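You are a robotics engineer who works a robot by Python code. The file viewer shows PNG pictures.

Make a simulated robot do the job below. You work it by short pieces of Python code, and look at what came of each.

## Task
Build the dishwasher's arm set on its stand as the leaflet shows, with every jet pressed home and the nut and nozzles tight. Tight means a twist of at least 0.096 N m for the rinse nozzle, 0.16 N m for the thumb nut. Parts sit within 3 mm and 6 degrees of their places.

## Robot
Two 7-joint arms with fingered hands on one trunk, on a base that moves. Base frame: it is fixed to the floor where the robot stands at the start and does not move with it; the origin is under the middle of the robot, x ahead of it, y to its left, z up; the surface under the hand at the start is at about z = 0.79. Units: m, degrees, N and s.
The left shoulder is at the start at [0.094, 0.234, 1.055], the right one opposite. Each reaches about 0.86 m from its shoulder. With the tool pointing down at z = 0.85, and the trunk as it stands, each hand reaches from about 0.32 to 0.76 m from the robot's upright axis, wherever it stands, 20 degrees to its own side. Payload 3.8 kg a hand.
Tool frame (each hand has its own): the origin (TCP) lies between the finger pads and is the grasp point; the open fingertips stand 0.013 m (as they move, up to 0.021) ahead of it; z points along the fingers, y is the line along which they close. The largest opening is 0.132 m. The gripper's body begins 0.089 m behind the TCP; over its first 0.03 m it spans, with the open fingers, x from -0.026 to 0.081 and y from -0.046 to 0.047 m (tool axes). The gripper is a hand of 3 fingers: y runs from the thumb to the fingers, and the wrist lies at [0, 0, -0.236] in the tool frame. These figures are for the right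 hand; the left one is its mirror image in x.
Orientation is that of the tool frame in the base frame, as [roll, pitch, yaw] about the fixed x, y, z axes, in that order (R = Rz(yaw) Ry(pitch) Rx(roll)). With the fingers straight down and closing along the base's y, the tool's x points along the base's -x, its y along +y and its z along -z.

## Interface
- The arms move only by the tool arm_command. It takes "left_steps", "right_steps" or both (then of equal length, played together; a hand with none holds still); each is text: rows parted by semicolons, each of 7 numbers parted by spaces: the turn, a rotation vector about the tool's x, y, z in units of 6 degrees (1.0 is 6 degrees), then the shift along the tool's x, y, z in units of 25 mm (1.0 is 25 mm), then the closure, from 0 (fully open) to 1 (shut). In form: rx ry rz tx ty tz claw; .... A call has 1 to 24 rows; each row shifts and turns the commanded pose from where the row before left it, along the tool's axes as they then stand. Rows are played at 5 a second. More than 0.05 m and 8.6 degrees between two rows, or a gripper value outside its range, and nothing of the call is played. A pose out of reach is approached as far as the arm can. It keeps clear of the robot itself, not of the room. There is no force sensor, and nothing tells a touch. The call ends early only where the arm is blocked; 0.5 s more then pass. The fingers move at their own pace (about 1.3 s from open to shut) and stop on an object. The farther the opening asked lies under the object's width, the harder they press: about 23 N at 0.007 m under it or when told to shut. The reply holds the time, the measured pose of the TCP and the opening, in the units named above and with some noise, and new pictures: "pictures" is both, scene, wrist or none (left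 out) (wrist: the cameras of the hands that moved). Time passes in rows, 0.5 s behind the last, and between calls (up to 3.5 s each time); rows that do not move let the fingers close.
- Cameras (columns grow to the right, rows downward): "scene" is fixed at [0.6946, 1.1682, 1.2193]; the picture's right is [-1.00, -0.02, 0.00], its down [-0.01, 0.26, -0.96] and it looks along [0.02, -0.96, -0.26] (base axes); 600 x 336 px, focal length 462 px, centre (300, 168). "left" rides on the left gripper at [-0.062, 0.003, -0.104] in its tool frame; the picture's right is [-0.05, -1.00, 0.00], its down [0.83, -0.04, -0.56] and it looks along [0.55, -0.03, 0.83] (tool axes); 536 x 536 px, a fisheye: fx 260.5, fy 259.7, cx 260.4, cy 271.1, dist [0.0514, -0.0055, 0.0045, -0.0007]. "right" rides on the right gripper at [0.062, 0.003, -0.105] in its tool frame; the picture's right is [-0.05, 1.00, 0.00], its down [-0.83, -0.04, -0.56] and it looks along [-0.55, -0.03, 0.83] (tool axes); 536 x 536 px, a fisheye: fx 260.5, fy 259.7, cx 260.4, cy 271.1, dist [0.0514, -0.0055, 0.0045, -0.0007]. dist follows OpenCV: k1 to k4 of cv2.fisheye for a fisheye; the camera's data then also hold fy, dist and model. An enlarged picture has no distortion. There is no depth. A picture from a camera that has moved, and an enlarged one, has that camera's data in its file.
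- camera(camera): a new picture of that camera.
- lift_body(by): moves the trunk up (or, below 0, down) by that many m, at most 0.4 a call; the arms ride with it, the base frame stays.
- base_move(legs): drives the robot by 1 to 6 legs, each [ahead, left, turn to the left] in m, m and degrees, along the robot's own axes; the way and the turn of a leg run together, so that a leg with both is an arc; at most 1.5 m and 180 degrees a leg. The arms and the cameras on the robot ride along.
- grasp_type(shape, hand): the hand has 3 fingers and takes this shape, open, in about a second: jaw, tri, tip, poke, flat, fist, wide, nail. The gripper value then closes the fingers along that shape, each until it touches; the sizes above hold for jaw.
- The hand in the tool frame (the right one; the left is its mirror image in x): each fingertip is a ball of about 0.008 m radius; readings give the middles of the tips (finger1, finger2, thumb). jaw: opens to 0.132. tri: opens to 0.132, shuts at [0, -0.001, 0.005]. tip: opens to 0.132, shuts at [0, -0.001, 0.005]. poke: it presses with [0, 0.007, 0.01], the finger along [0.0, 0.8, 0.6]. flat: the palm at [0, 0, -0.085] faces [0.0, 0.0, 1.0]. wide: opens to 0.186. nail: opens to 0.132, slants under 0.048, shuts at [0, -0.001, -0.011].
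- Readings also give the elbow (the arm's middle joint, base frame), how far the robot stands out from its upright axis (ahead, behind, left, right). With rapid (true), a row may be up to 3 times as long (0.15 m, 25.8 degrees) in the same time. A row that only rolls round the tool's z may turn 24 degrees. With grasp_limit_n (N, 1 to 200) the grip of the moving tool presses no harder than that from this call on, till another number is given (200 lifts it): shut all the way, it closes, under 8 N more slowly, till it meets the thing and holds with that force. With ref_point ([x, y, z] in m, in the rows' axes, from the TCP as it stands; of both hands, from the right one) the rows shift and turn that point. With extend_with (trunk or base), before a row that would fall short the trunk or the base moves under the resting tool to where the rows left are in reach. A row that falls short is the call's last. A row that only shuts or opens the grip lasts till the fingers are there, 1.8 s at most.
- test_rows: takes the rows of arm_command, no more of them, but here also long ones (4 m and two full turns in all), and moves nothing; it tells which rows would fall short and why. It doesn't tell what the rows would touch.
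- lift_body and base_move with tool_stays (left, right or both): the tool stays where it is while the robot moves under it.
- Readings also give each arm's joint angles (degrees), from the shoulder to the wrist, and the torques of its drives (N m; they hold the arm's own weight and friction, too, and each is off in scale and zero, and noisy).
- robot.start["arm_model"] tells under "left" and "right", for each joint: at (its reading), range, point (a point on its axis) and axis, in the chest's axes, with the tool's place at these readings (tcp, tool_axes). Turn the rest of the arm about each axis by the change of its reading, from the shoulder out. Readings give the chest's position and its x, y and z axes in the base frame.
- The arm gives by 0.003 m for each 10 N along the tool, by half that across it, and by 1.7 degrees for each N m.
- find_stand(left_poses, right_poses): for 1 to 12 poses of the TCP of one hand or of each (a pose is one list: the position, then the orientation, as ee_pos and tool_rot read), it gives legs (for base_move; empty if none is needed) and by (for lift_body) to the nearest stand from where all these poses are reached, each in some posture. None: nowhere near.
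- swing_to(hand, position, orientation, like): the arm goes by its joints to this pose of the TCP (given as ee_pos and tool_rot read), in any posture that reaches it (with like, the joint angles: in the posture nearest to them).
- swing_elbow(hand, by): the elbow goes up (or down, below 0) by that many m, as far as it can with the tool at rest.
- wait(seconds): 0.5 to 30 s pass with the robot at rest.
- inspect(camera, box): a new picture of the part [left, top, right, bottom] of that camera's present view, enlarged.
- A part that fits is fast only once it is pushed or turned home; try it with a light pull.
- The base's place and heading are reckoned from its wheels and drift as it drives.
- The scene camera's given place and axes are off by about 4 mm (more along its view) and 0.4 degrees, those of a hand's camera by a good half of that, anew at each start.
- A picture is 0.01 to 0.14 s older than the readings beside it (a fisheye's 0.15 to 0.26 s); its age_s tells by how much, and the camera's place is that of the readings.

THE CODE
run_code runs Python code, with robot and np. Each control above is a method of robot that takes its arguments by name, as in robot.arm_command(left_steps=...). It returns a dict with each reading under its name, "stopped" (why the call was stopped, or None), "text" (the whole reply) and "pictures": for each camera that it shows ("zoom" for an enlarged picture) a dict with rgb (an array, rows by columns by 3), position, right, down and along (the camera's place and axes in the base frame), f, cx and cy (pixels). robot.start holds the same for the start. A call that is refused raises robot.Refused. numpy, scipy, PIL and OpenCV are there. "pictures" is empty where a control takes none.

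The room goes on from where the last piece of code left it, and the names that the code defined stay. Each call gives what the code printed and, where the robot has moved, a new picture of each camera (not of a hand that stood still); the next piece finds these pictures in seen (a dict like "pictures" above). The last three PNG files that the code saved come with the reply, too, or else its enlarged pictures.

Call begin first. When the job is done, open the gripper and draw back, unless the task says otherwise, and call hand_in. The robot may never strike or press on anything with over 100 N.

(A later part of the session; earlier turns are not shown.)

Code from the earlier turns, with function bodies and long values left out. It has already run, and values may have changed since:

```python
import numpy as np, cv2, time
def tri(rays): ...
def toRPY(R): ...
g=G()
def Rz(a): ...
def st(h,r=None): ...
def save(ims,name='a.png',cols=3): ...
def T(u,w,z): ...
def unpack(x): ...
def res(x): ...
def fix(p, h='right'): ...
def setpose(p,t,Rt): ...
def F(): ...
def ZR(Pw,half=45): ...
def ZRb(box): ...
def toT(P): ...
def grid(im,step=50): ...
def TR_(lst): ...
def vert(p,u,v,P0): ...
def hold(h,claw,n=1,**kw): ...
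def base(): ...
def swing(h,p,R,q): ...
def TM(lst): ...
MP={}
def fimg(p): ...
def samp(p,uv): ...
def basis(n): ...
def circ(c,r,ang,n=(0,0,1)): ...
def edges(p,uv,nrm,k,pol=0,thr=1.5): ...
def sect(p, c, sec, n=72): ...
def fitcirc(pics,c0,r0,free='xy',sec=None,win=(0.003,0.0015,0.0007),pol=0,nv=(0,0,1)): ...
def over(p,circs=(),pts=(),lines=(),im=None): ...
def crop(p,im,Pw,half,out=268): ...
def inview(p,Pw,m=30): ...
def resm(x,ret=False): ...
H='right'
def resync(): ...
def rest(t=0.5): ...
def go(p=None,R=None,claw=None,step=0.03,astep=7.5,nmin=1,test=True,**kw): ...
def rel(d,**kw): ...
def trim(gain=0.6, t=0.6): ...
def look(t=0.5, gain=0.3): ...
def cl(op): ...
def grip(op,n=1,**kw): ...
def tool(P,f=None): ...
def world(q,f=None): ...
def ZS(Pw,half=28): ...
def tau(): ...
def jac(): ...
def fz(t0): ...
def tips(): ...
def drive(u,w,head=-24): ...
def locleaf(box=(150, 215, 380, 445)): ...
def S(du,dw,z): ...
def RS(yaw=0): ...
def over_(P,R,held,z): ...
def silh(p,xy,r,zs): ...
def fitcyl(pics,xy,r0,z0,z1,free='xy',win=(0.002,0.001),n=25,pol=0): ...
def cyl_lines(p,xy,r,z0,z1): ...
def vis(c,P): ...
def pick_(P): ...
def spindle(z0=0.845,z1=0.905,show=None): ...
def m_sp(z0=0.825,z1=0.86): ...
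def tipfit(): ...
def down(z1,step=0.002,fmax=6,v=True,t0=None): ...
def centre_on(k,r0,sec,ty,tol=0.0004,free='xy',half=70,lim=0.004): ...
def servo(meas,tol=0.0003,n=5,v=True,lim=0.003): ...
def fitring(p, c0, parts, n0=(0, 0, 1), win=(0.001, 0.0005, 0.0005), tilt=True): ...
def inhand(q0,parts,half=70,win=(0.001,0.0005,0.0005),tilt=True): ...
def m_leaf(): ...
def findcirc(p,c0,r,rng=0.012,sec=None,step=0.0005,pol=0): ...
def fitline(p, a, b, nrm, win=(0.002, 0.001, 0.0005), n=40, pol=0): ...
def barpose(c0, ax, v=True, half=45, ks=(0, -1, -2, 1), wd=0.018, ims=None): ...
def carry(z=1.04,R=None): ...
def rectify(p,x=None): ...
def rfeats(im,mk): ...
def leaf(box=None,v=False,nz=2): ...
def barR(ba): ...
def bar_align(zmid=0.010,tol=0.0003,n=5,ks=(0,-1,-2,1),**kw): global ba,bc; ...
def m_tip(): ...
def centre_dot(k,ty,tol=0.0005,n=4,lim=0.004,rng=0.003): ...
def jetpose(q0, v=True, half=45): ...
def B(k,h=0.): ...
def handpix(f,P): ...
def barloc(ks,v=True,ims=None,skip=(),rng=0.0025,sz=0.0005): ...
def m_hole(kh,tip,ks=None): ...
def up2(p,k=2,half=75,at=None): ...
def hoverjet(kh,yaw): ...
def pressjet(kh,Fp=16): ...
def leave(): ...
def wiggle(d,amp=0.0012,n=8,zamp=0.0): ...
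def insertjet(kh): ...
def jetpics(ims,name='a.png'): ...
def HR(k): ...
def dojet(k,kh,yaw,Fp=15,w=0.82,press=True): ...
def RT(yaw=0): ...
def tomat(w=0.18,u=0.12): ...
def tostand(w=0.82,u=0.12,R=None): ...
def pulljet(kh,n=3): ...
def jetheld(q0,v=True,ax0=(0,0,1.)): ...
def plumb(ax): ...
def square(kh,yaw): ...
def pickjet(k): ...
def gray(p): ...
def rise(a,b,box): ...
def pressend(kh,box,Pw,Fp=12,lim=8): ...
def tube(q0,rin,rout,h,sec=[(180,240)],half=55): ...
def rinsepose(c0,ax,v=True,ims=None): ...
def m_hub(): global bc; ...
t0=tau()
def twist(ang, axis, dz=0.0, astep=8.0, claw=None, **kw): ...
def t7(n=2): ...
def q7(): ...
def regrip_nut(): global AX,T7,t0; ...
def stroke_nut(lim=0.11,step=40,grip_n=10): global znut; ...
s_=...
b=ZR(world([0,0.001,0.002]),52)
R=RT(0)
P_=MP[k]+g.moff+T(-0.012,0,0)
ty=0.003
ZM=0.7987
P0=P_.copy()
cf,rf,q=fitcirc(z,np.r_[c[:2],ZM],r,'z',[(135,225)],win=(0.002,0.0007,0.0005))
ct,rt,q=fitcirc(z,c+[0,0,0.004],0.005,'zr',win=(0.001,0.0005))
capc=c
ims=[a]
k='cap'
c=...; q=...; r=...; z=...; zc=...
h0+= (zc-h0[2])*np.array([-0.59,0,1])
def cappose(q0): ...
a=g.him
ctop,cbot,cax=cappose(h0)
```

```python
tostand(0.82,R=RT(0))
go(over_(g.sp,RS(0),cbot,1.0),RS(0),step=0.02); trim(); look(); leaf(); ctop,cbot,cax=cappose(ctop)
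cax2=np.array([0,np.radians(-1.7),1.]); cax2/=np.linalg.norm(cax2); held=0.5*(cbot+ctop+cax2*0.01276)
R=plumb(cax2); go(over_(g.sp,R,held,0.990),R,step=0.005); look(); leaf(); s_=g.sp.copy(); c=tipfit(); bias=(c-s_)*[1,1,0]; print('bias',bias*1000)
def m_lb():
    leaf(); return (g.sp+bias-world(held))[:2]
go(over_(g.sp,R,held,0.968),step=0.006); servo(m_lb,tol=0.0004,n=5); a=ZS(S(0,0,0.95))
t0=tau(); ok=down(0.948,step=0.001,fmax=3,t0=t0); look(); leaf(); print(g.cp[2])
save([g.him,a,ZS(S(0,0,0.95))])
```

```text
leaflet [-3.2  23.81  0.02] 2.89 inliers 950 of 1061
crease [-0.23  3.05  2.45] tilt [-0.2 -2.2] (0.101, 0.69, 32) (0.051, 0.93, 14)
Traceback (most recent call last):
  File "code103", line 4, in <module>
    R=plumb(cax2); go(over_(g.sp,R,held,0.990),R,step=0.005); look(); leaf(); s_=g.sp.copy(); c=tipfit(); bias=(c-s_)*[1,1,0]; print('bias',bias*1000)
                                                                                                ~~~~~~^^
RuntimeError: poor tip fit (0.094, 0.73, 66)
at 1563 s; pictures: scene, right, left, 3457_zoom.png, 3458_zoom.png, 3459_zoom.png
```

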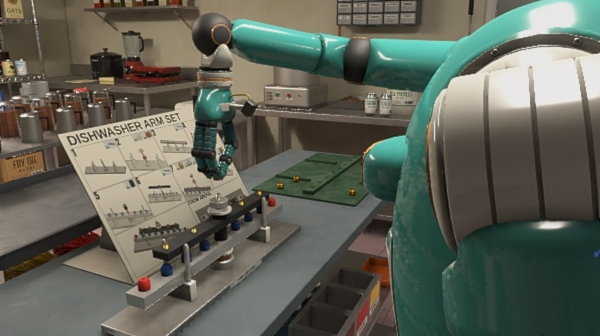

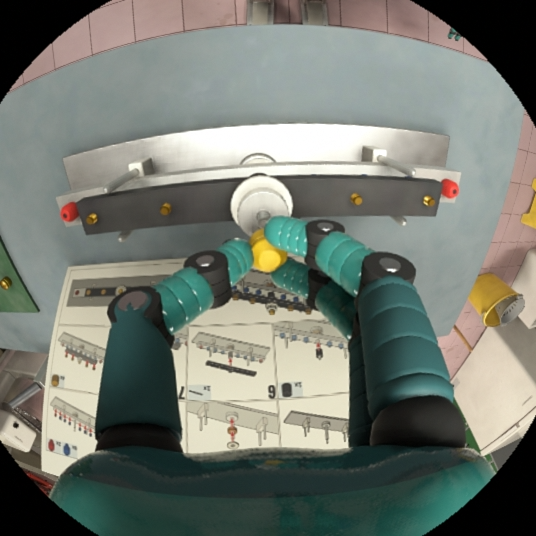

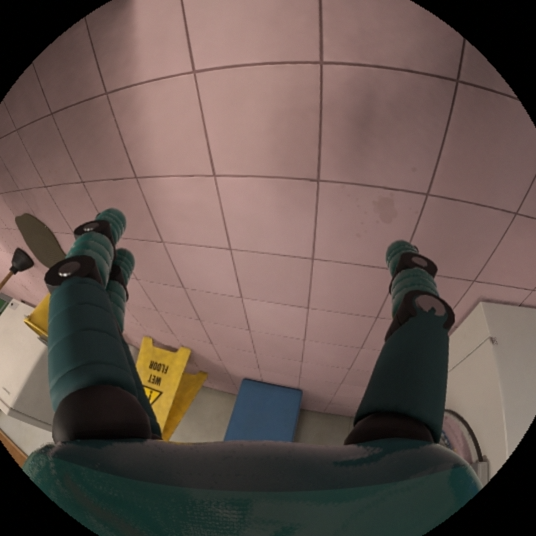

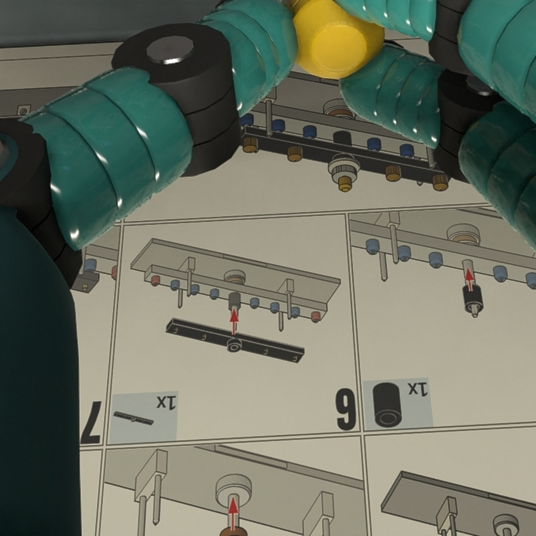

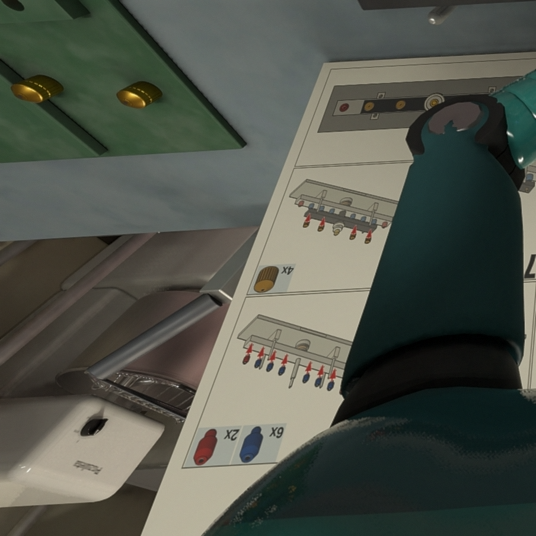

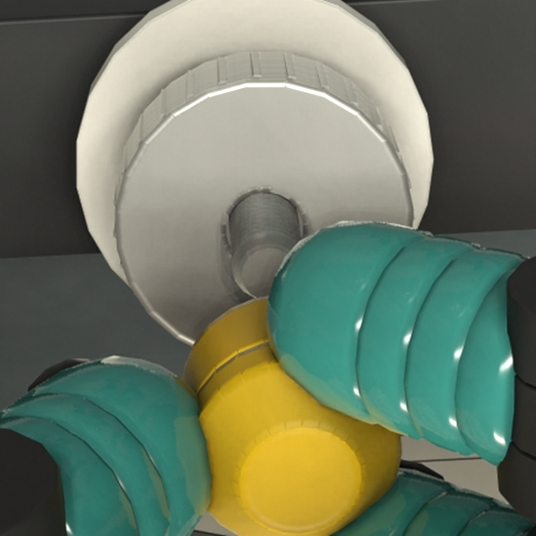

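```python
c,r,q=fitcirc(g.z,S(0,0,0.9355),0.0165,'xyr',[(-10,20),(110,330)],win=(0.001,0.0005)); bias=(c-g.sp)*[1,1,0]; print('bias',toT(bias)*1000,r,q)
if np.linalg.norm(bias)>0.0007: bias*=0
bias*=0.6
def m_lb():
    leaf(); return (g.sp+bias-world(held))[:2]
go(over_(g.sp+bias,R,held,0.968),step=0.006); servo(m_lb,tol=0.0004,n=5); a=ZS(S(0,0,0.95))
t0=tau(); ok=down(0.948,step=0.001,fmax=3,t0=t0); look(); leaf(); print(g.cp[2])
save([ZR(world(ctop),60),a,ZS(S(0,0,0.95))])
```

```text
bias [ 0.2034  0.0866 -0.    ] 0.016717327089036393 (0.084, 0.83, 47)
  off [ 1.44 -0.54]  off [-0.37  0.22]  off [-0.34  0.28]  off [ 0.42 -0.01]  off [ 0.41 -0.06]
0.9665:0.8 0.9655:0.5 0.9645:0.3 0.9635:0.2 0.9625:1.2 0.9615:0.5 0.9605:0.4 0.9595:0.9 0.9585:0.7 0.9575:0.9 0.9565:0.6 0.9555:0.6 0.9545:0.5 0.9535:2.3 0.9525:3.1 CONTACT
0.9541867151936945
at 1577 s; pictures: scene, right, a.png
```

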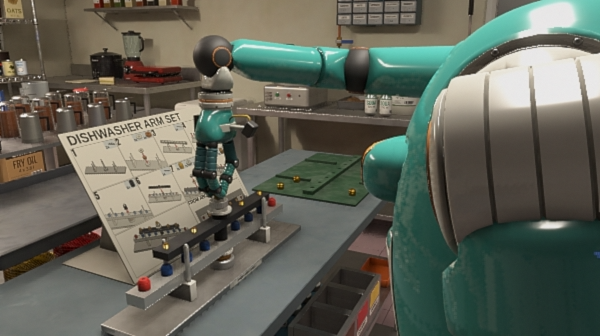

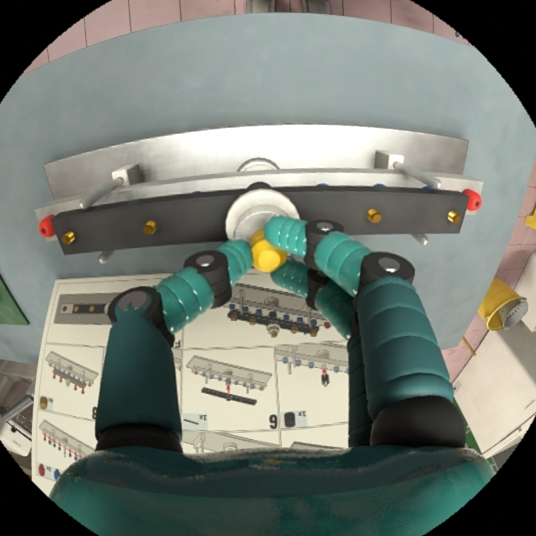

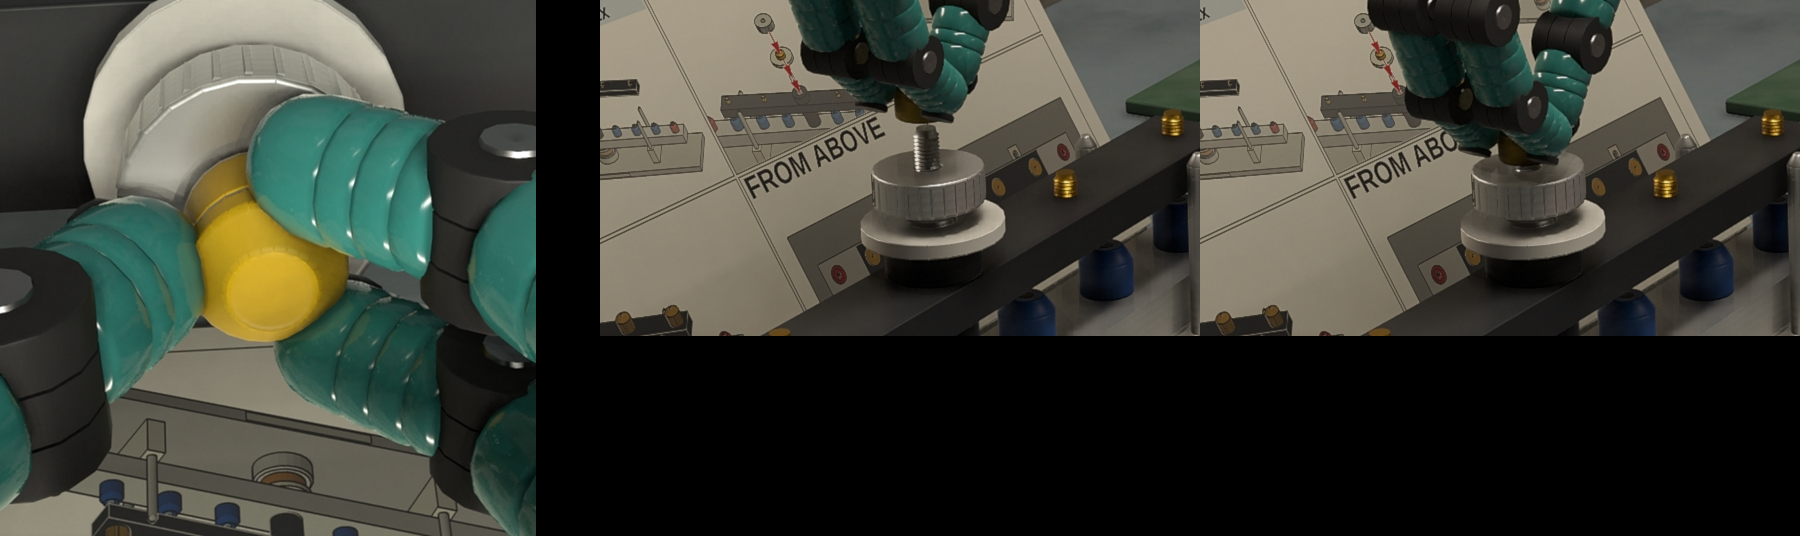

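```python
grip(0.0,grasp_limit_n=200); rest(); z0=g.cp[2]; out=[]; ims=[ZS(S(0,0,0.95))]
for i in range(12):
    rel([0,0,-0.001]); F_=fz(t0); out.append(round(F_,1))
    if F_>15: break
rest(); ims.append(ZS(S(0,0,0.95))); print(out,g.last['right_ee_pos'][2],g.last['right_opening'])
go([g.cp[0],g.cp[1],z0+0.001],step=0.003); grip(0.020); rest(); look(); leaf(); print(g.cp[2]); ims.append(ZS(S(0,0,0.95)))
go(over_(g.sp+bias,RS(0),np.array([0,0.003,0]),0.9525),RS(0)); rest(); t0=tau()
grip(0.0,grasp_limit_n=10); rest(); out=[round(fz(t0),1)]; ims.append(ZS(S(0,0,0.95)))
for i in range(3): rel([0,0,0.001]); out.append(round(fz(t0),1))
rest(); print('pull',out,g.last['right_opening']); ims.append(ZS(S(0,0,0.95)))
rel([0,0,-0.003]); grip(0.024,grasp_limit_n=200); rest(); rel([0,0,0.03],step=0.01); ims.append(ZS(S(0,0,0.95)))
save([up2(s,2,100,(330,150)) for s in ims],cols=3)
```

```text
[5.2, 7.2, 8.7, 10.4, 12.2, 13.0, 14.7, 16.5] 0.9537 0.0083
0.9530169368317485
pull [-1.2, -4.7, -4.5, -6.4] 0.0078
at 1592 s; pictures: scene, right, a.png
```

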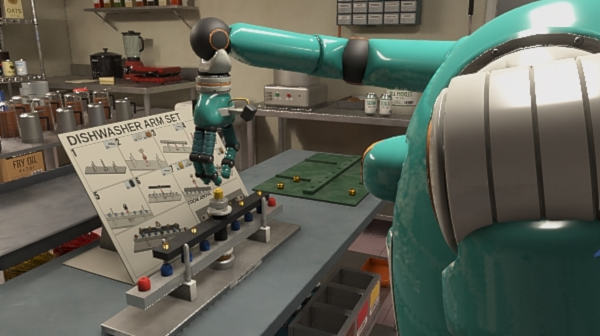

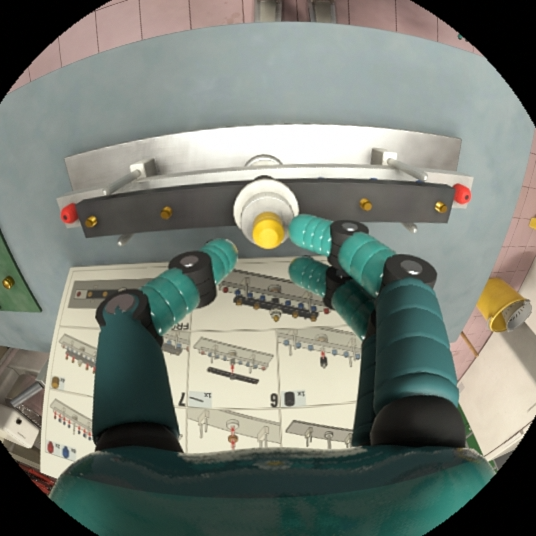

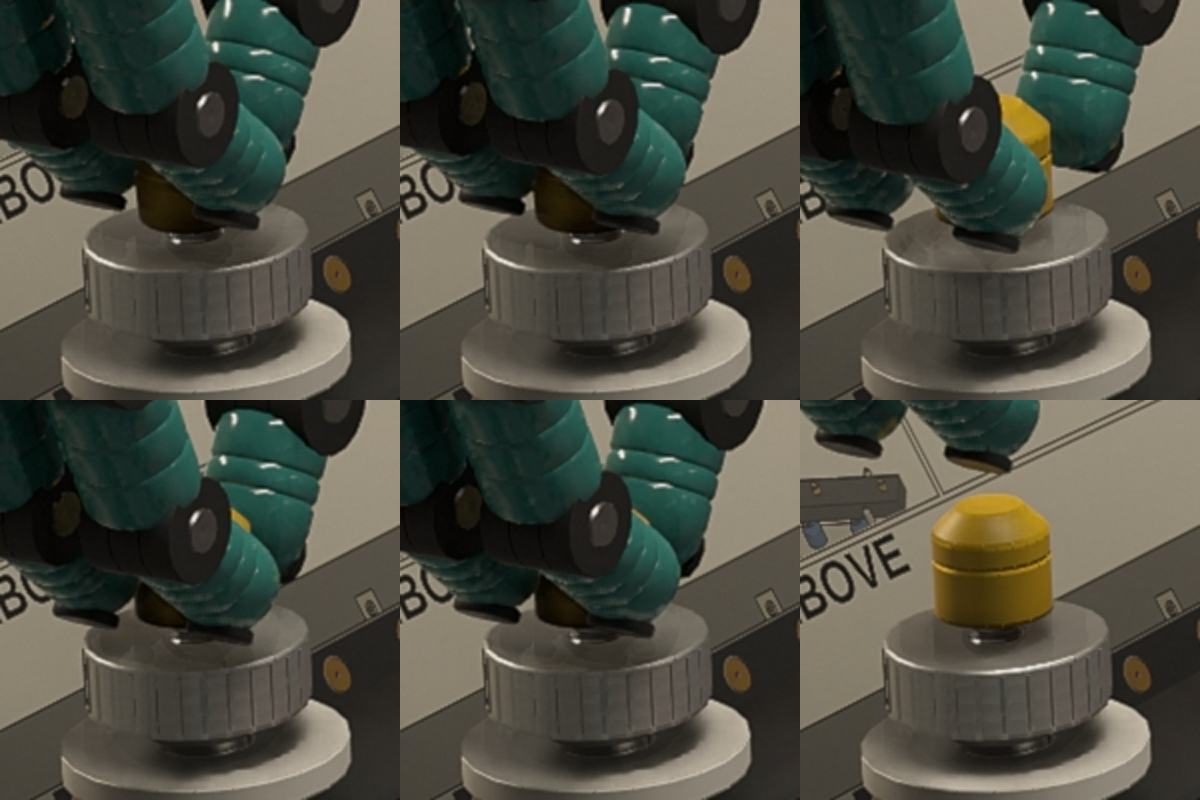

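```python
go(S(-0.03,0,1.0),RS(0),claw=0.0); trim(); look(); leaf(v=True); ims=[]; stu={}
for d in (-0.145,-0.075,0.075,0.145):
    P_=S(0,d,0.9085); z=ZR(P_,45); c=findcirc(z,P_,0.003,0.004,sec=[(-90,90)]); c,r,q=fitcirc(z,c,0.003,'xy',win=(0.0008,0.0005)); stu[d]=c; print(d,(c-g.sp)[:2]@Rz(g.syaw)[:2,:2]*1000,q); ims.append(crop(z,over(z,[(c,r)]),P_,100,268))
save(ims,'a.png',cols=4)
tomat(0.33,0.08)
k='n2'; MP[k][2]=0.8135; R=RT(0); P_=MP[k]+g.moff; ty=0.003
go(over_(P_,R,np.array([0,ty,0]),0.93),R,claw=cl(0.032)); go([g.cp[0],g.cp[1],0.856]); trim(); look()
z=ZR(P_,60); c=findcirc(z,P_,0.0102,0.014,pol=-1); z=ZR(c,45); c,r,q=fitcirc(z,c,0.0102,'xyr',[(-90,90)],win=(0.001,0.0005)); print(toT(c-P_)*1000,r,q)
save([over(z,[(c,r)]),z,ZS(P_+[0,0,0.01])],'b.png')
```

```text
leaflet [-3.29 23.76 -0.9 ] 2.82 inliers 834 of 919
-0.145 [  -0.0798 -146.2877] (0.026, 0.96, 70)
-0.075 [  0.251  -75.7102] (0.013, 0.99, 71)
0.075 [ 0.8426 75.4203] (0.015, 0.99, 71)
0.145 [ -2.5529 148.783 ] (0.179, 0.66, 44)
[-0.7515 -4.4444  0.    ] 0.010020390097319252 (0.024, 0.97, 37)
at 1608 s; pictures: scene, right, left, a.png, b.png
```

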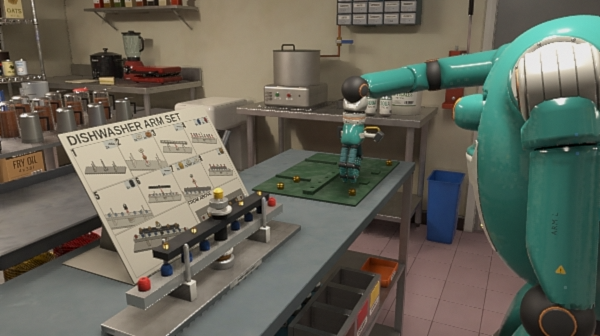

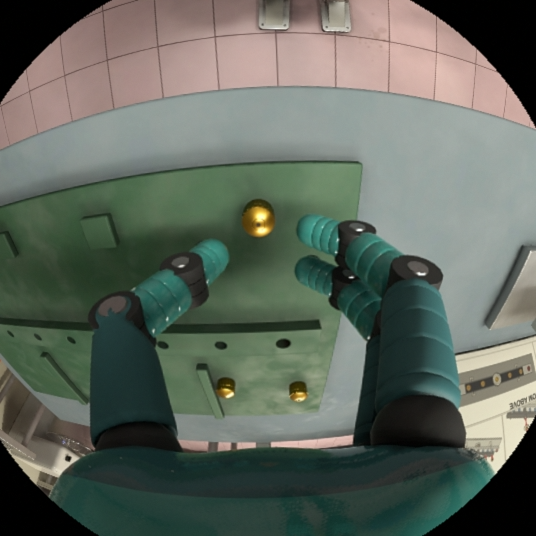

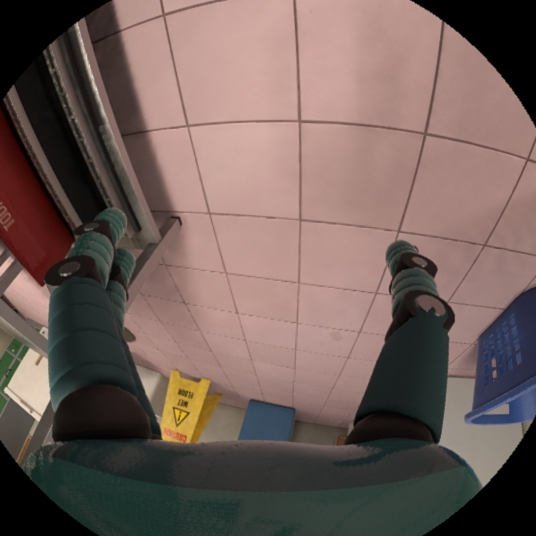

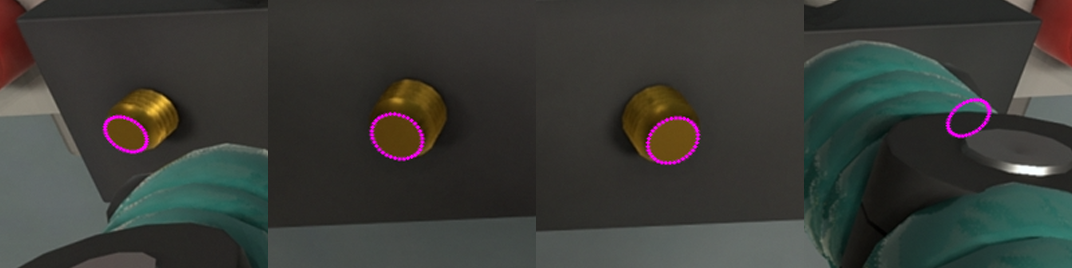

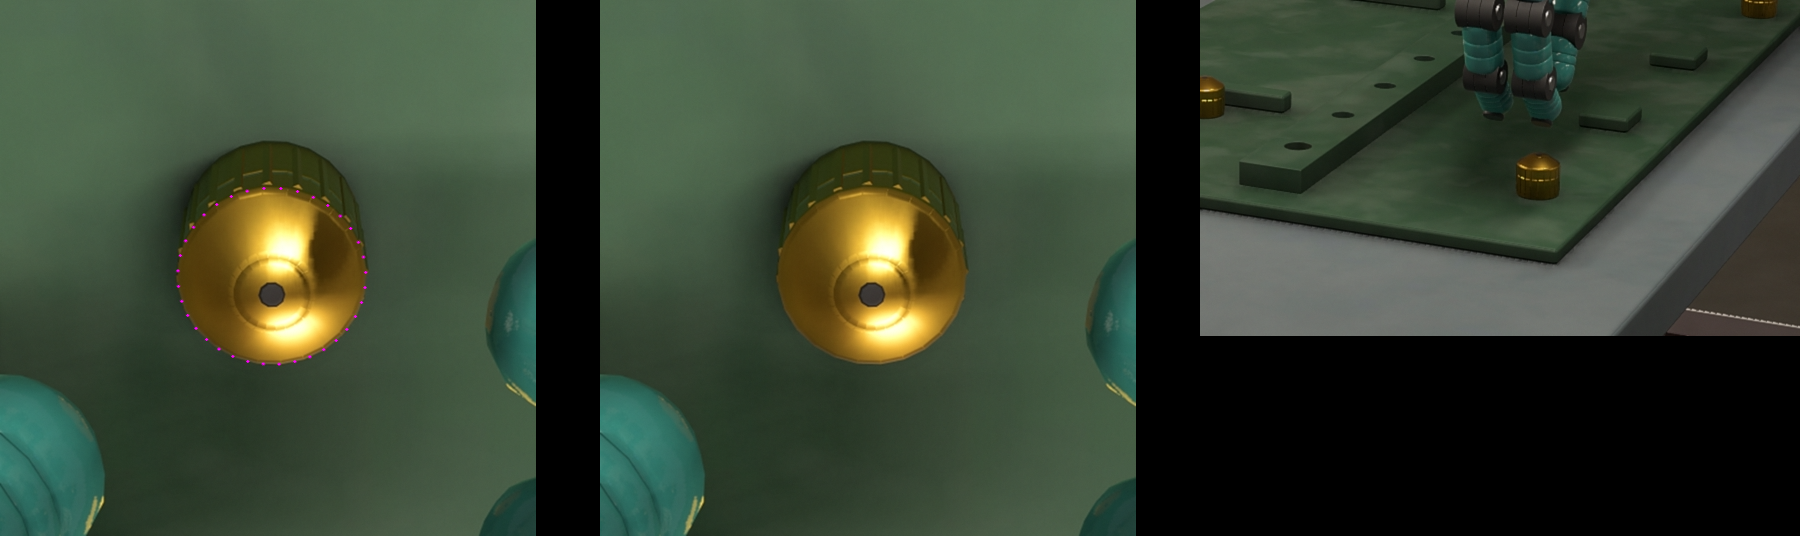

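```python
cf,rf,q=fitcirc(z,c-[0,0,0.015],0.0101,'z',[(135,225)],win=(0.002,0.0007,0.0005)); HF=c[2]-cf[2]; print('foot',HF,q)
ct,rt,q=fitcirc(z,c+[0,0,0.006],0.00135,'zr',win=(0.0006,0.0004)); HT=ct[2]-c[2]; RD_=rt; print('dot',HT,rt,q)
a=over(z,[(c,r),(cf,rf),(ct,rt)])
src29=r'''
ZN=ZM+HF+HT   # height of a nozzle's dot on the mat
def nozdot(P_,rng=0.002,free='xy',z=None):
    z=z or ZR(P_-[0,0,0.006],45); c=findcirc(z,P_,RD_,rng,step=0.0003,pol=1); c,r,q=fitcirc(z,c,RD_,free,win=(0.0005,0.0003),pol=1); g.z=z; return c,q
def nozpose(q0,v=True,ax0=(0,0,1.)):
    ax0=np.array(ax0); c,q=nozdot(world(q0),0.004)
    c2,r2,q2=fitcirc(g.z,c+g.full['tR']@ax0*(HF+HT),0.0101,'xy',[(180,245)],win=(0.0015,0.0007,0.0005)); a,b=tool(c),tool(c2); ax=(b-a)/np.linalg.norm(b-a); g.him=over(g.z,[(c,RD_),(c2,r2)])
    if v: print('dot',np.round(a*1000,2),'tilt',np.round(np.degrees(ax[:2]),1),q,q2)
    return a,b,ax
def picknoz(k,yaw=0,hover=True,op=0.030):
    R=RT(yaw); MP[k][2]=ZN; ty=np.array([0,0.003,0]); P_=MP[k]+g.moff
    if hover: go(over_(P_,R,ty,0.93),R,claw=cl(op),grasp_limit_n=200); go([g.cp[0],g.cp[1],0.856]); trim(); look()
    z=ZR(P_,60); c=findcirc(z,P_-[0,0,HT],0.01,0.016,sec=[(-100,100),(140,220)]); c,q=nozdot(c+[0,0,HT],0.003); print('found',np.round(toT(c-P_)*1000,1),q)
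    if q[1]<0.9 or q[0]>0.06: save([over(g.z,[(c,RD_)])]); raise RuntimeError('nozzle not found')
    g.moff=(c-MP[k])*[1,1,0]
    def m():
        c,q=nozdot(MP[k]+g.moff,0.0025)
        if q[1]<0.9: raise RuntimeError('poor dot')
        g.moff=(c-MP[k])*[1,1,0]; g.c=c; return (c-world([0,0.003,tool(c)[2]]))[:2]
    go(over_(c,R,ty,0.838),step=0.006); servo(m,tol=0.0006,n=3,lim=0.004)
    down(0.8185,step=0.005,fmax=3,v=False); servo(m,tol=0.0007,n=3,lim=0.004); down(0.8155,step=0.0015,fmax=2.5,v=False)
    for i in range(4):
        look(); z=ZR(g.c-[0,0,HT],45); c,r,q=fitcirc(z,g.c-[0,0,HT],0.01002,'xyz',[(-100,100)],win=(0.001,0.0005)); z1=tool(c)[2]; z2=tool(MP[k]-[0,0,HT])[2]; print('rim',round(z1*1000,1),round(z2*1000,1),q,end='; ')
        zc=0.5*(z1+z2) if abs(z1-z2)<0.002 else z2
        if abs(zc-0.0012)<0.0005 or i==3: break
        rel([0,0,-0.75*(zc-0.0012)])
    print(); q0=np.array([0,0.003,zc-HT]); nozpose(q0); a=g.him
    grip(0.0,grasp_limit_n=12); rest(0.6); rel([0,0,0.04],step=0.008); look(); print('opening',g.last['right_opening'])
    if not 0.007<g.last['right_opening']<0.016: raise RuntimeError('grip?')
    g.nt,g.nb,g.na=nozpose(q0); return a
'''
exec(src29); open('/workdir/lib29.py','w').write(src29); print(ZN)
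b=picknoz('n2',0,hover=False); save([a,b,g.him])
```

```text
foot 0.014904603282063333 (0.016, 1.0, 19)
dot 0.005512978427472892 0.0017327735265269223 (0.107, 0.8, 51)
0.8191175817095362
found [-1.5 -4.9  0. ] (0.076, 0.95, 39)
Traceback (most recent call last):
  File "code107", line 36, in <module>
    b=picknoz('n2',0,hover=False); save([a,b,g.him])
RuntimeError: nozzle not found
at 1608 s; pictures: a.png
```

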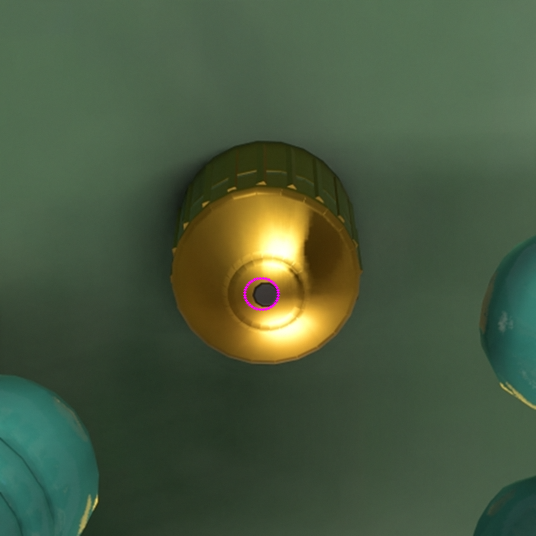

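```python
z=g.z; ct=findcirc(z,c+[0,0,0.0055],0.00135,0.001,step=0.0001,pol=1); ct,rt,q=fitcirc(z,ct,0.00135,'xyr',win=(0.0003,0.0003),pol=1); print(ct-c,rt,q)
o=z['position']; d=(ct-o)/np.linalg.norm(ct-o); t=(c[:2]-o[:2])@d[:2]/(d[:2]@d[:2]); HT=(o+t*d)[2]-c[2]; RD_=rt*t/np.linalg.norm(ct-o); ZN=ZM+HF+HT; print(HT,RD_,ZN,(o+t*d-c)[:2])
b=picknoz('n2',0,hover=False); save([b,g.him,ZS(g.cp)])
```

```text
[-0.0006  0.0003  0.0055] 0.0013653521310887278 (0.012, 1.0, 72)
0.0040662112476753665 0.0013791810940007088 0.8176708145297387 [0. 0.]
found [-0.8 -4.4  0. ] (0.014, 1.0, 72)
  off [ 1.63 -1.18]  off [0.46 0.06]
  off [0.34 0.02]
rim 1.5 2.0 (0.026, 0.93, 41); rim 1.5 1.8 (0.024, 0.93, 41); 
dot [ 0.45  3.   -2.41] tilt [0.1 0.1] (0.019, 1.0, 72) (0.026, 0.86, 14)
opening 0.0105
dot [ 0.73  2.54 -2.41] tilt [-0.3 -0.7] (0.023, 1.0, 72) (0.028, 1.0, 14)
at 1619 s; pictures: scene, right, a.png
```

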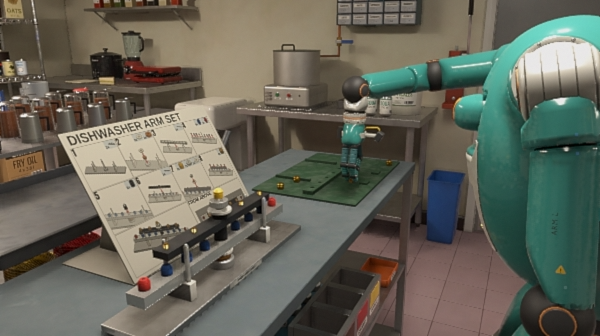

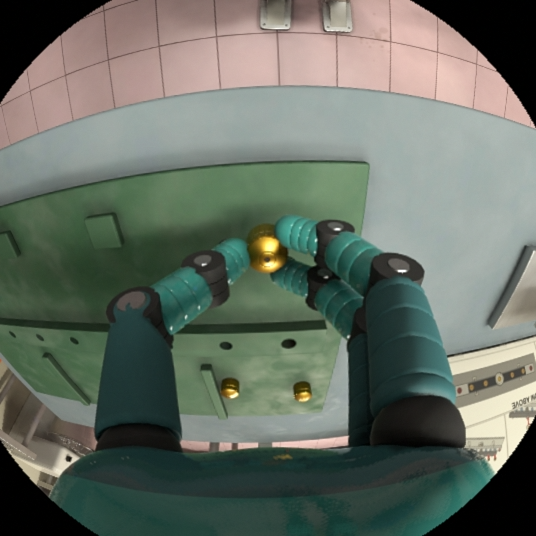

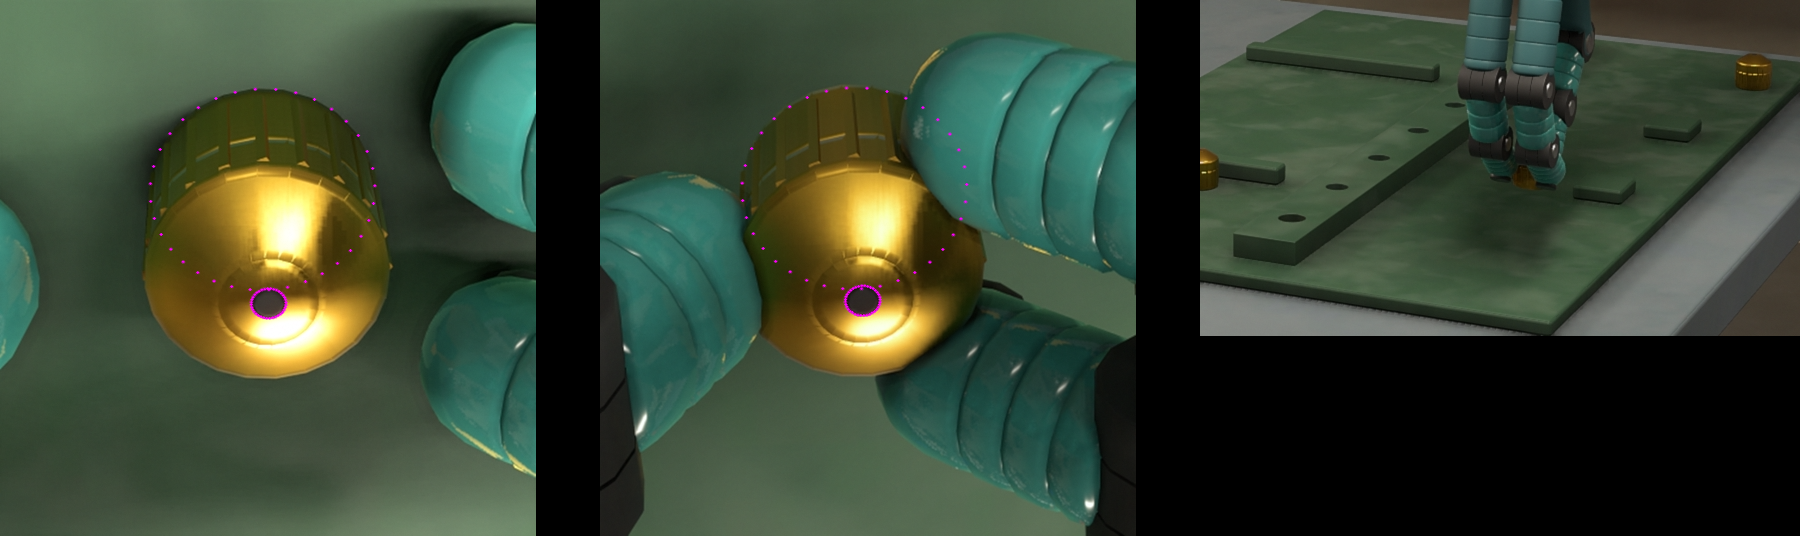

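```python
src30=r'''
def toS(P): return np.r_[((np.asarray(P)-g.sp)@Rz(g.syaw))[:2],P[2]]
def seestud(s,rng=0.005):
    P_=S(*s); z=ZR(P_,45); c=findcirc(z,P_,0.003,rng,step=0.0003); c,r,q=fitcirc(z,c,0.003,'xyr',win=(0.0006,0.0004)); g.sim=crop(z,over(z,[(c,r)]),P_,120,268)
    print(' stud',np.round(toS(c)*1000,2),round(r*1000,2),q)
    if q[1]<0.7 or abs(r-0.003)>0.00025: save([g.sim]); raise RuntimeError('stud not seen')
    o=toS(z['position']); d=toS(c)-o; return (o,d/np.linalg.norm(d)),toS(c)
def ywind(): return float(toRPY(g.cR@RS(0).T)[2]+q7()+158)
def hovernoz(s):
    ims=[]; R=RS(0)
    go(over_(S(*s),R,g.nb,1.0),R,step=0.02); go([g.cp[0],g.cp[1],0.972],step=0.01); trim(); look(); leaf()
    r1,s1=seestud(s); ims.append(g.sim); Y=min(125,ywind()); R=RS(Y)
    go(over_(S(*s1),R,g.nb,0.972),R); trim(); look(); leaf(); r2,s2=seestud(s1,0.003); ims.append(g.sim)
    P3,e=tri([r1,r2]); o,d=r2; g.stud=o+d*(P3[2]-o[2])/d[2]; print('stud top',np.round(g.stud*1000,2),np.round(np.array(e)*1000,2))
    g.nt,g.nb,g.na=nozpose(g.nt,ax0=g.na); ims.append(cv2.resize(g.him,(268,268),interpolation=cv2.INTER_AREA))
    if np.linalg.norm(g.na[:2])>0.07: save(ims); raise RuntimeError('askew')
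    if np.linalg.norm(g.na[:2])>0.02: R=plumb(g.na)
    def m():
        leaf(); return (S(*g.stud)-world(g.nb))[:2]
    go(over_(S(*g.stud),R,g.nb,g.stud[2]+g.nb[2]+0.012),R,step=0.008); servo(m,tol=0.0008,n=2)
    go([g.cp[0],g.cp[1],g.stud[2]+g.nb[2]+0.003],step=0.005); servo(m,tol=0.0004,n=5)
    return ims
'''
exec(src30); open('/workdir/lib30.py','w').write(src30)
tostand(0.78,R=RT(0)); ims=hovernoz((0.0002,-0.075,0.910)); st(H)
save(ims,'a.png'); save([ZS(S(*g.stud))],'b.png')
```

```text
leaflet [-2.56 29.31 -0.05] 2.99 inliers 1061 of 1166
 stud [ -0.54 -75.23 910.  ] 3.03 (0.042, 0.93, 72)
 stud [ -0.26 -75.33 910.  ] 3.01 (0.013, 1.0, 72)
stud top [ -0.35 -75.19 909.55] [0.02 0.02]
dot [ 0.63  2.7  -2.41] tilt [ 0.1 -1.2] (0.019, 1.0, 72) (0.045, 1.0, 14)
  off [ 0.05 -0.23]
  off [-0.16 -0.28]
right [0.8395, 0.336, 0.9301] [179.3, 0.2, -78.1] open 0.0106 q [87.3, 56.6, -63.1, 92.6, 88.0, -93.5, -158.4] tau [15.78, 5.21, 7.4, 0.28, 0.01, -0.13, 0.0]
at 1642 s; pictures: scene, right, left, a.png, b.png
```

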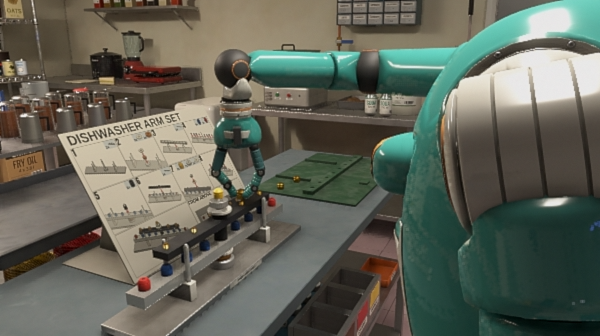

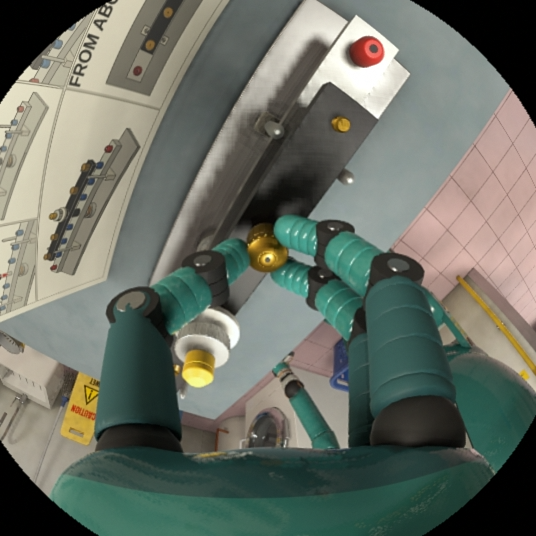

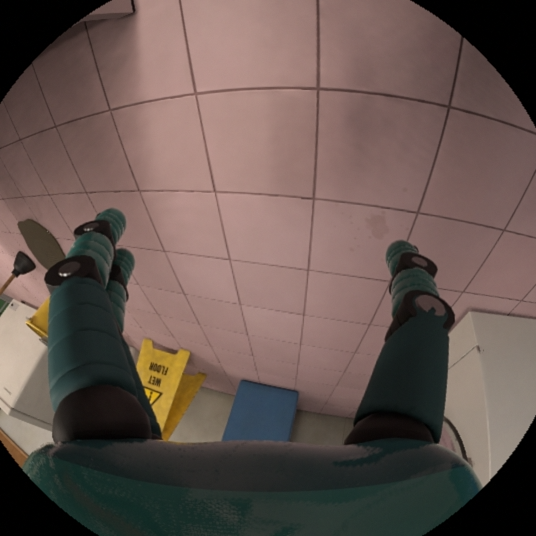

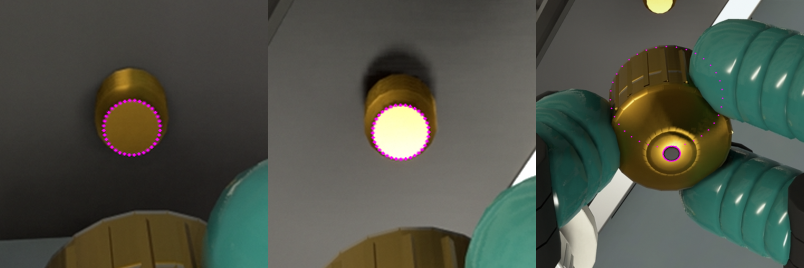

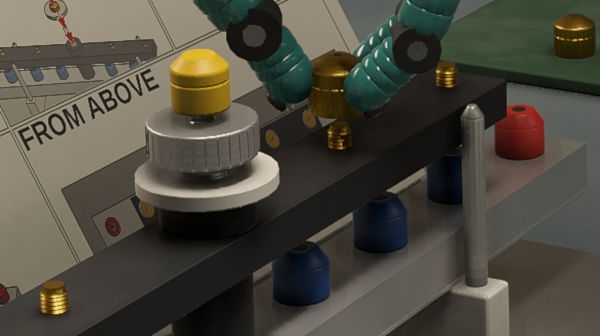

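```python
Pw=S(*g.stud); a=ZS(Pw); t0=tau(); T7=t7(2); box=(33,275,75,318)
for i in range(14):
    rel([0,0,-0.001]); F_=fz(t0); b=ZS(Pw); px=rise(a,b,box); print('%.1f:%.1fN/%dpx'%((g.stud[2]+g.nb[2]-g.cp[2])*1000,F_,px),end=' ')
    if F_>3 or px>=2: break
look(); leaf(); print(g.cp[2],(g.stud[2]+g.nb[2]-g.cp[2])*1000)
save([a,b],cols=2)
```

```text
-2.6:0.3N/0px -1.6:0.7N/0px -0.6:0.1N/0px 0.4:0.3N/0px 1.4:0.6N/0px 2.4:-0.1N/0px 3.4:0.8N/0px 4.4:-0.2N/0px 5.4:1.3N/1px 6.4:2.0N/6px 0.9188269930335995 7.287719909451096
at 1648 s; pictures: scene, right, a.png
```

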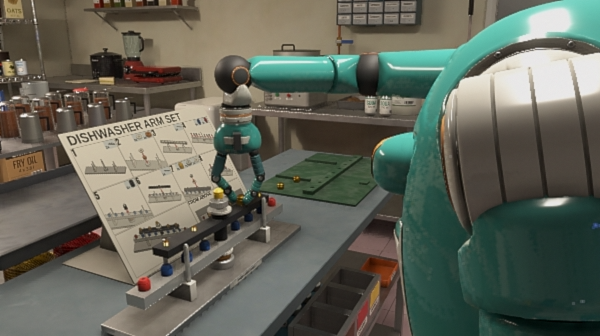

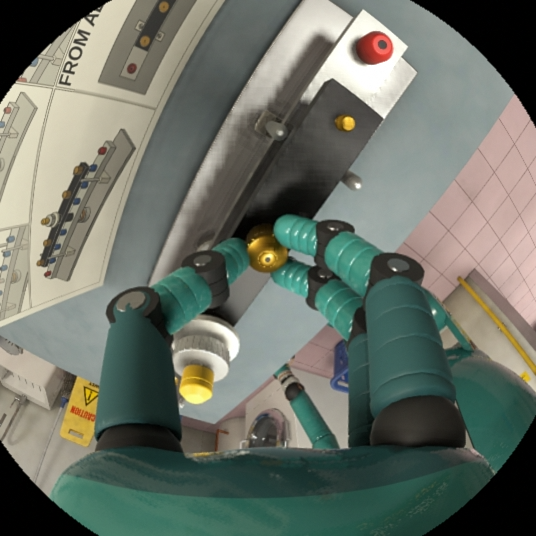

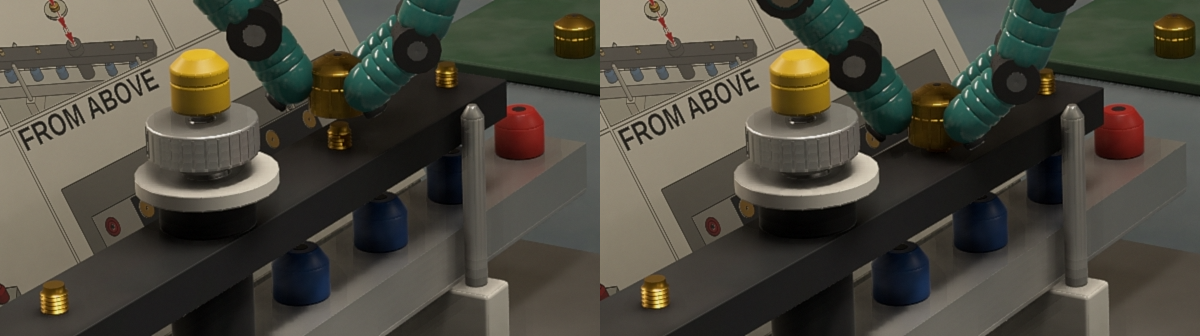

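```python
src31=r'''
def stroke(AX,dzturn,lim=0.075,step=16,qmax=166):
    out=[]; n=0
    while q7()+step<qmax:
        twist(-step,AX,-dzturn*step/360); n+=step; t=tau()[6]-g.T7
        if t>lim-0.01: t=t7(2)-g.T7
        out.append(round(float(t),2))
        if t>lim: print(out,n); return True,n
    print(out,n); return False,n
'''
exec(src31); open('/workdir/lib31.py','w').write(src31)
g.T7=T7; print(T7); AX=world(0.5*(g.nt+g.nb))
done,n=stroke(AX,0.0)
look(); z=ZR(world(g.nt),60); save([z,ZS(Pw)]); print(rise(a,ZS(Pw),box))
```

```text
0.0
[0.02, 0.04, 0.06, -0.02, 0.06, 0.04, 0.05, 0.03, 0.06, 0.0, 0.04, -0.02, 0.03, 0.03, 0.05, -0.01, 0.04, -0.04, -0.02, 0.04] 320
7
at 1665 s; pictures: scene, right, a.png
```

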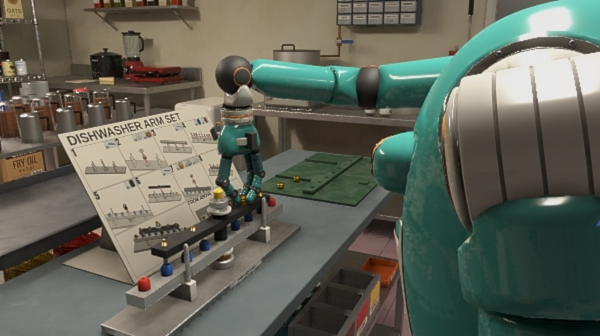

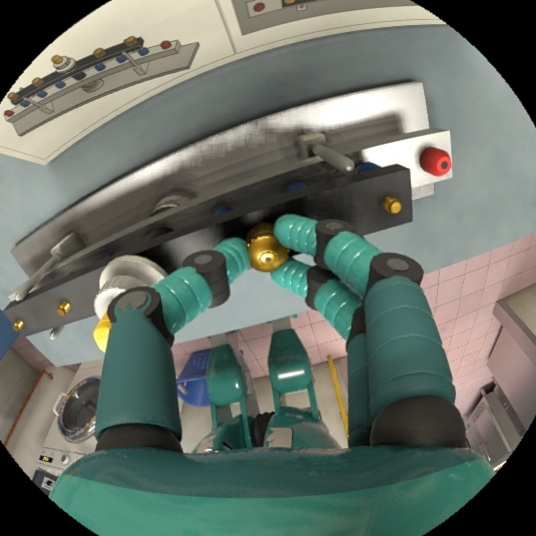

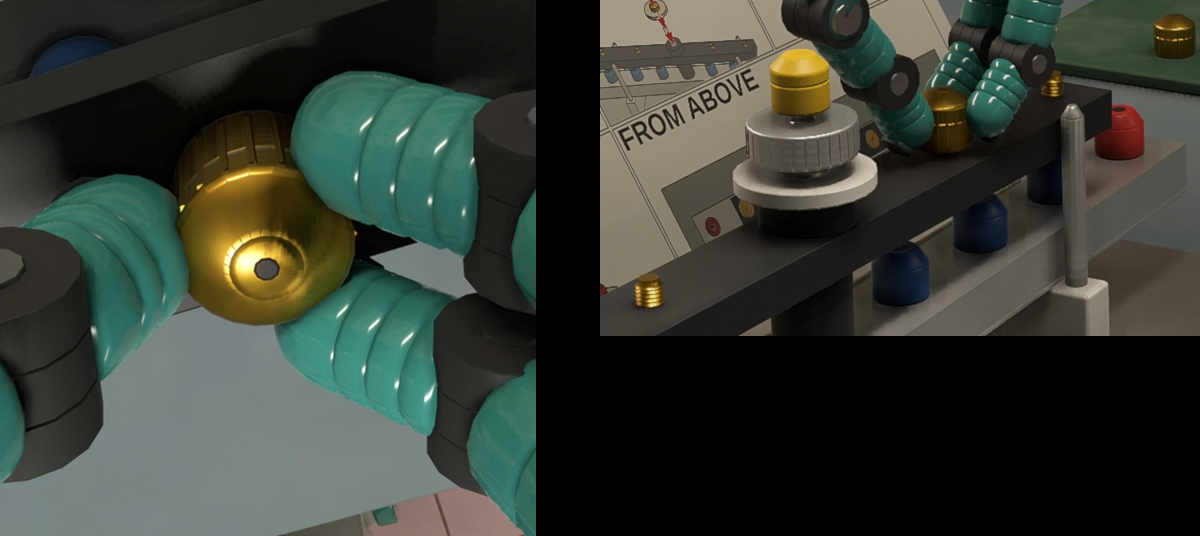

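```python
src32=r'''
QN=np.array([0.0003,0.0028,-0.0024])
def seedot(s,rng=0.004):
    c,q=nozdot(S(*s),rng)
    if q[1]<0.85 or q[0]>0.06: save([over(g.z,[(c,RD_)])]); raise RuntimeError('dot not seen %s'%(q,))
    o=toS(g.z['position']); d=toS(c)-o; return (o,d/np.linalg.norm(d)),toS(c)
def rewind(AX,s,Ymax=125):
    grip(0.019,grasp_limit_n=200); rel([0,0,0.008],step=0.004); grip(0.024)
    y=toRPY(g.cR@RS(0).T)[2]; y=y-360 if y>130 else y
    twist(-y,AX,astep=8.4); go(R=RS(0)); look(); leaf(); r1,s1=seedot(s)
    Y=min(Ymax,ywind()); twist(Y,AX,astep=8.4); look(); leaf(); r2,s2=seedot(s1,0.003)
    P3,e=tri([r1,r2]); o,d=r2; g.dot=o+d*(P3[2]-o[2])/d[2]; print('dot',np.round(g.dot*1000,2),np.round(np.array(e)*1000,2)); return g.dot
def regrip(Fg=12,op=0.020):
    def m():
        leaf(); return (S(*g.dot)-world(QN))[:2]
    go(over_(S(*g.dot),g.cR,QN,g.dot[2]+0.004),claw=cl(op+0.002),step=0.004); servo(m,tol=0.0005,n=3,v=False); grip(op)
    t0=tau(); ok=down(g.dot[2]+QN[2],step=0.002,fmax=2.5,v=False,t0=t0)
    if not ok: rel([0,0,0.002]); raise RuntimeError('touch while lowering')
    servo(m,tol=0.0006,n=2,v=False); rel([0,0,g.dot[2]+QN[2]-g.cp[2]]); g.T7=t7(2); g.t0=tau()
    grip(0.0,grasp_limit_n=Fg); rest(); return S(*g.dot)
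'''
exec(src32); open('/workdir/lib32.py','w').write(src32)
s=toS(world(g.nt)); print(s); rewind(AX,s); b=ZS(Pw); print(rise(a,b,box)); save([b,up2(b,4,42,(345,125))])
```

```text
[-0.001  -0.075   0.9213]
dot [ -1.28 -75.96 921.43] [0.07 0.07]
9
at 1678 s; pictures: scene, right, a.png
```

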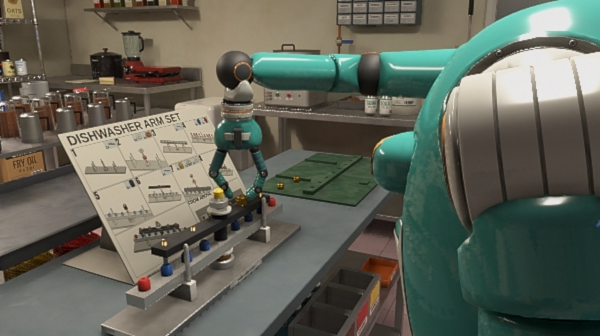

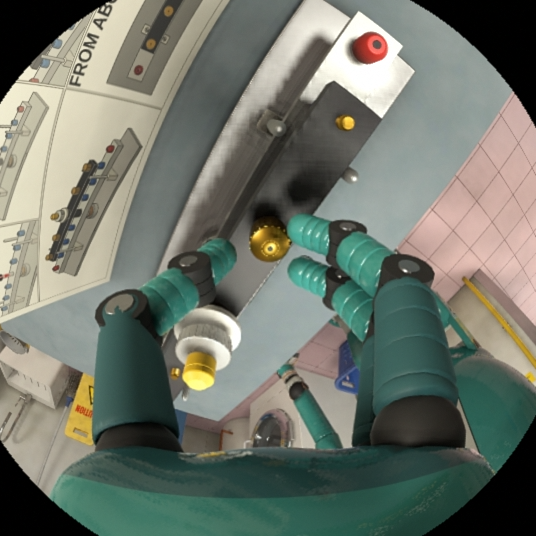

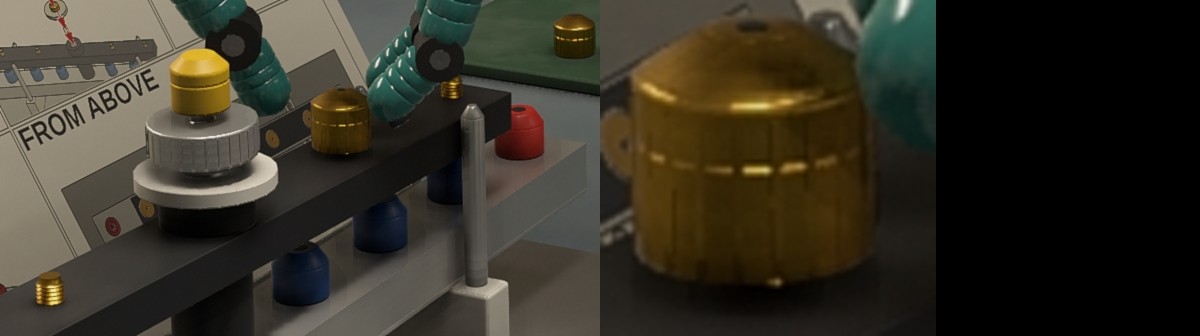

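```python
ims=[up2(b,4,42,(345,125))]
for s_ in range(3):
    AX=regrip(); done,n=stroke(AX,0.00125)
    if done: break
    rewind(AX,g.dot-[0,0,0.0011]); b=ZS(Pw); print('far stud',rise(a,b,box)); ims.append(up2(b,4,42,(345,125)))
print(done,q7()); save(ims+[up2(ZS(Pw),4,42,(345,125))],cols=4)
```

```text
[0.03, 0.03, 0.06, -0.03, 0.0, 0.05, 0.04, 0.05, 0.05, 0.04, 0.06, 0.05, 0.06, 0.03, 0.04, 0.04, 0.04, 0.06, 0.04, 0.05] 320
dot [ -1.35 -75.86 921.4 ] [0.09 0.09]
far stud 5
[-0.03, -0.03, 0.04, 0.05, 0.05, 0.05, 0.05, 0.0, 0.03, 0.03, 0.05, 0.02, 0.04, 0.04, 0.04, 0.05, 0.04, 0.03, 0.01, 0.05] 320
dot [ -0.99 -75.57 921.36] [0.15 0.15]
far stud 2
[-0.0, 0.03, 0.03, 0.02, -0.04, 0.01, 0.05, 0.12] 128
True -30.2
at 1769 s; pictures: scene, right, a.png
```

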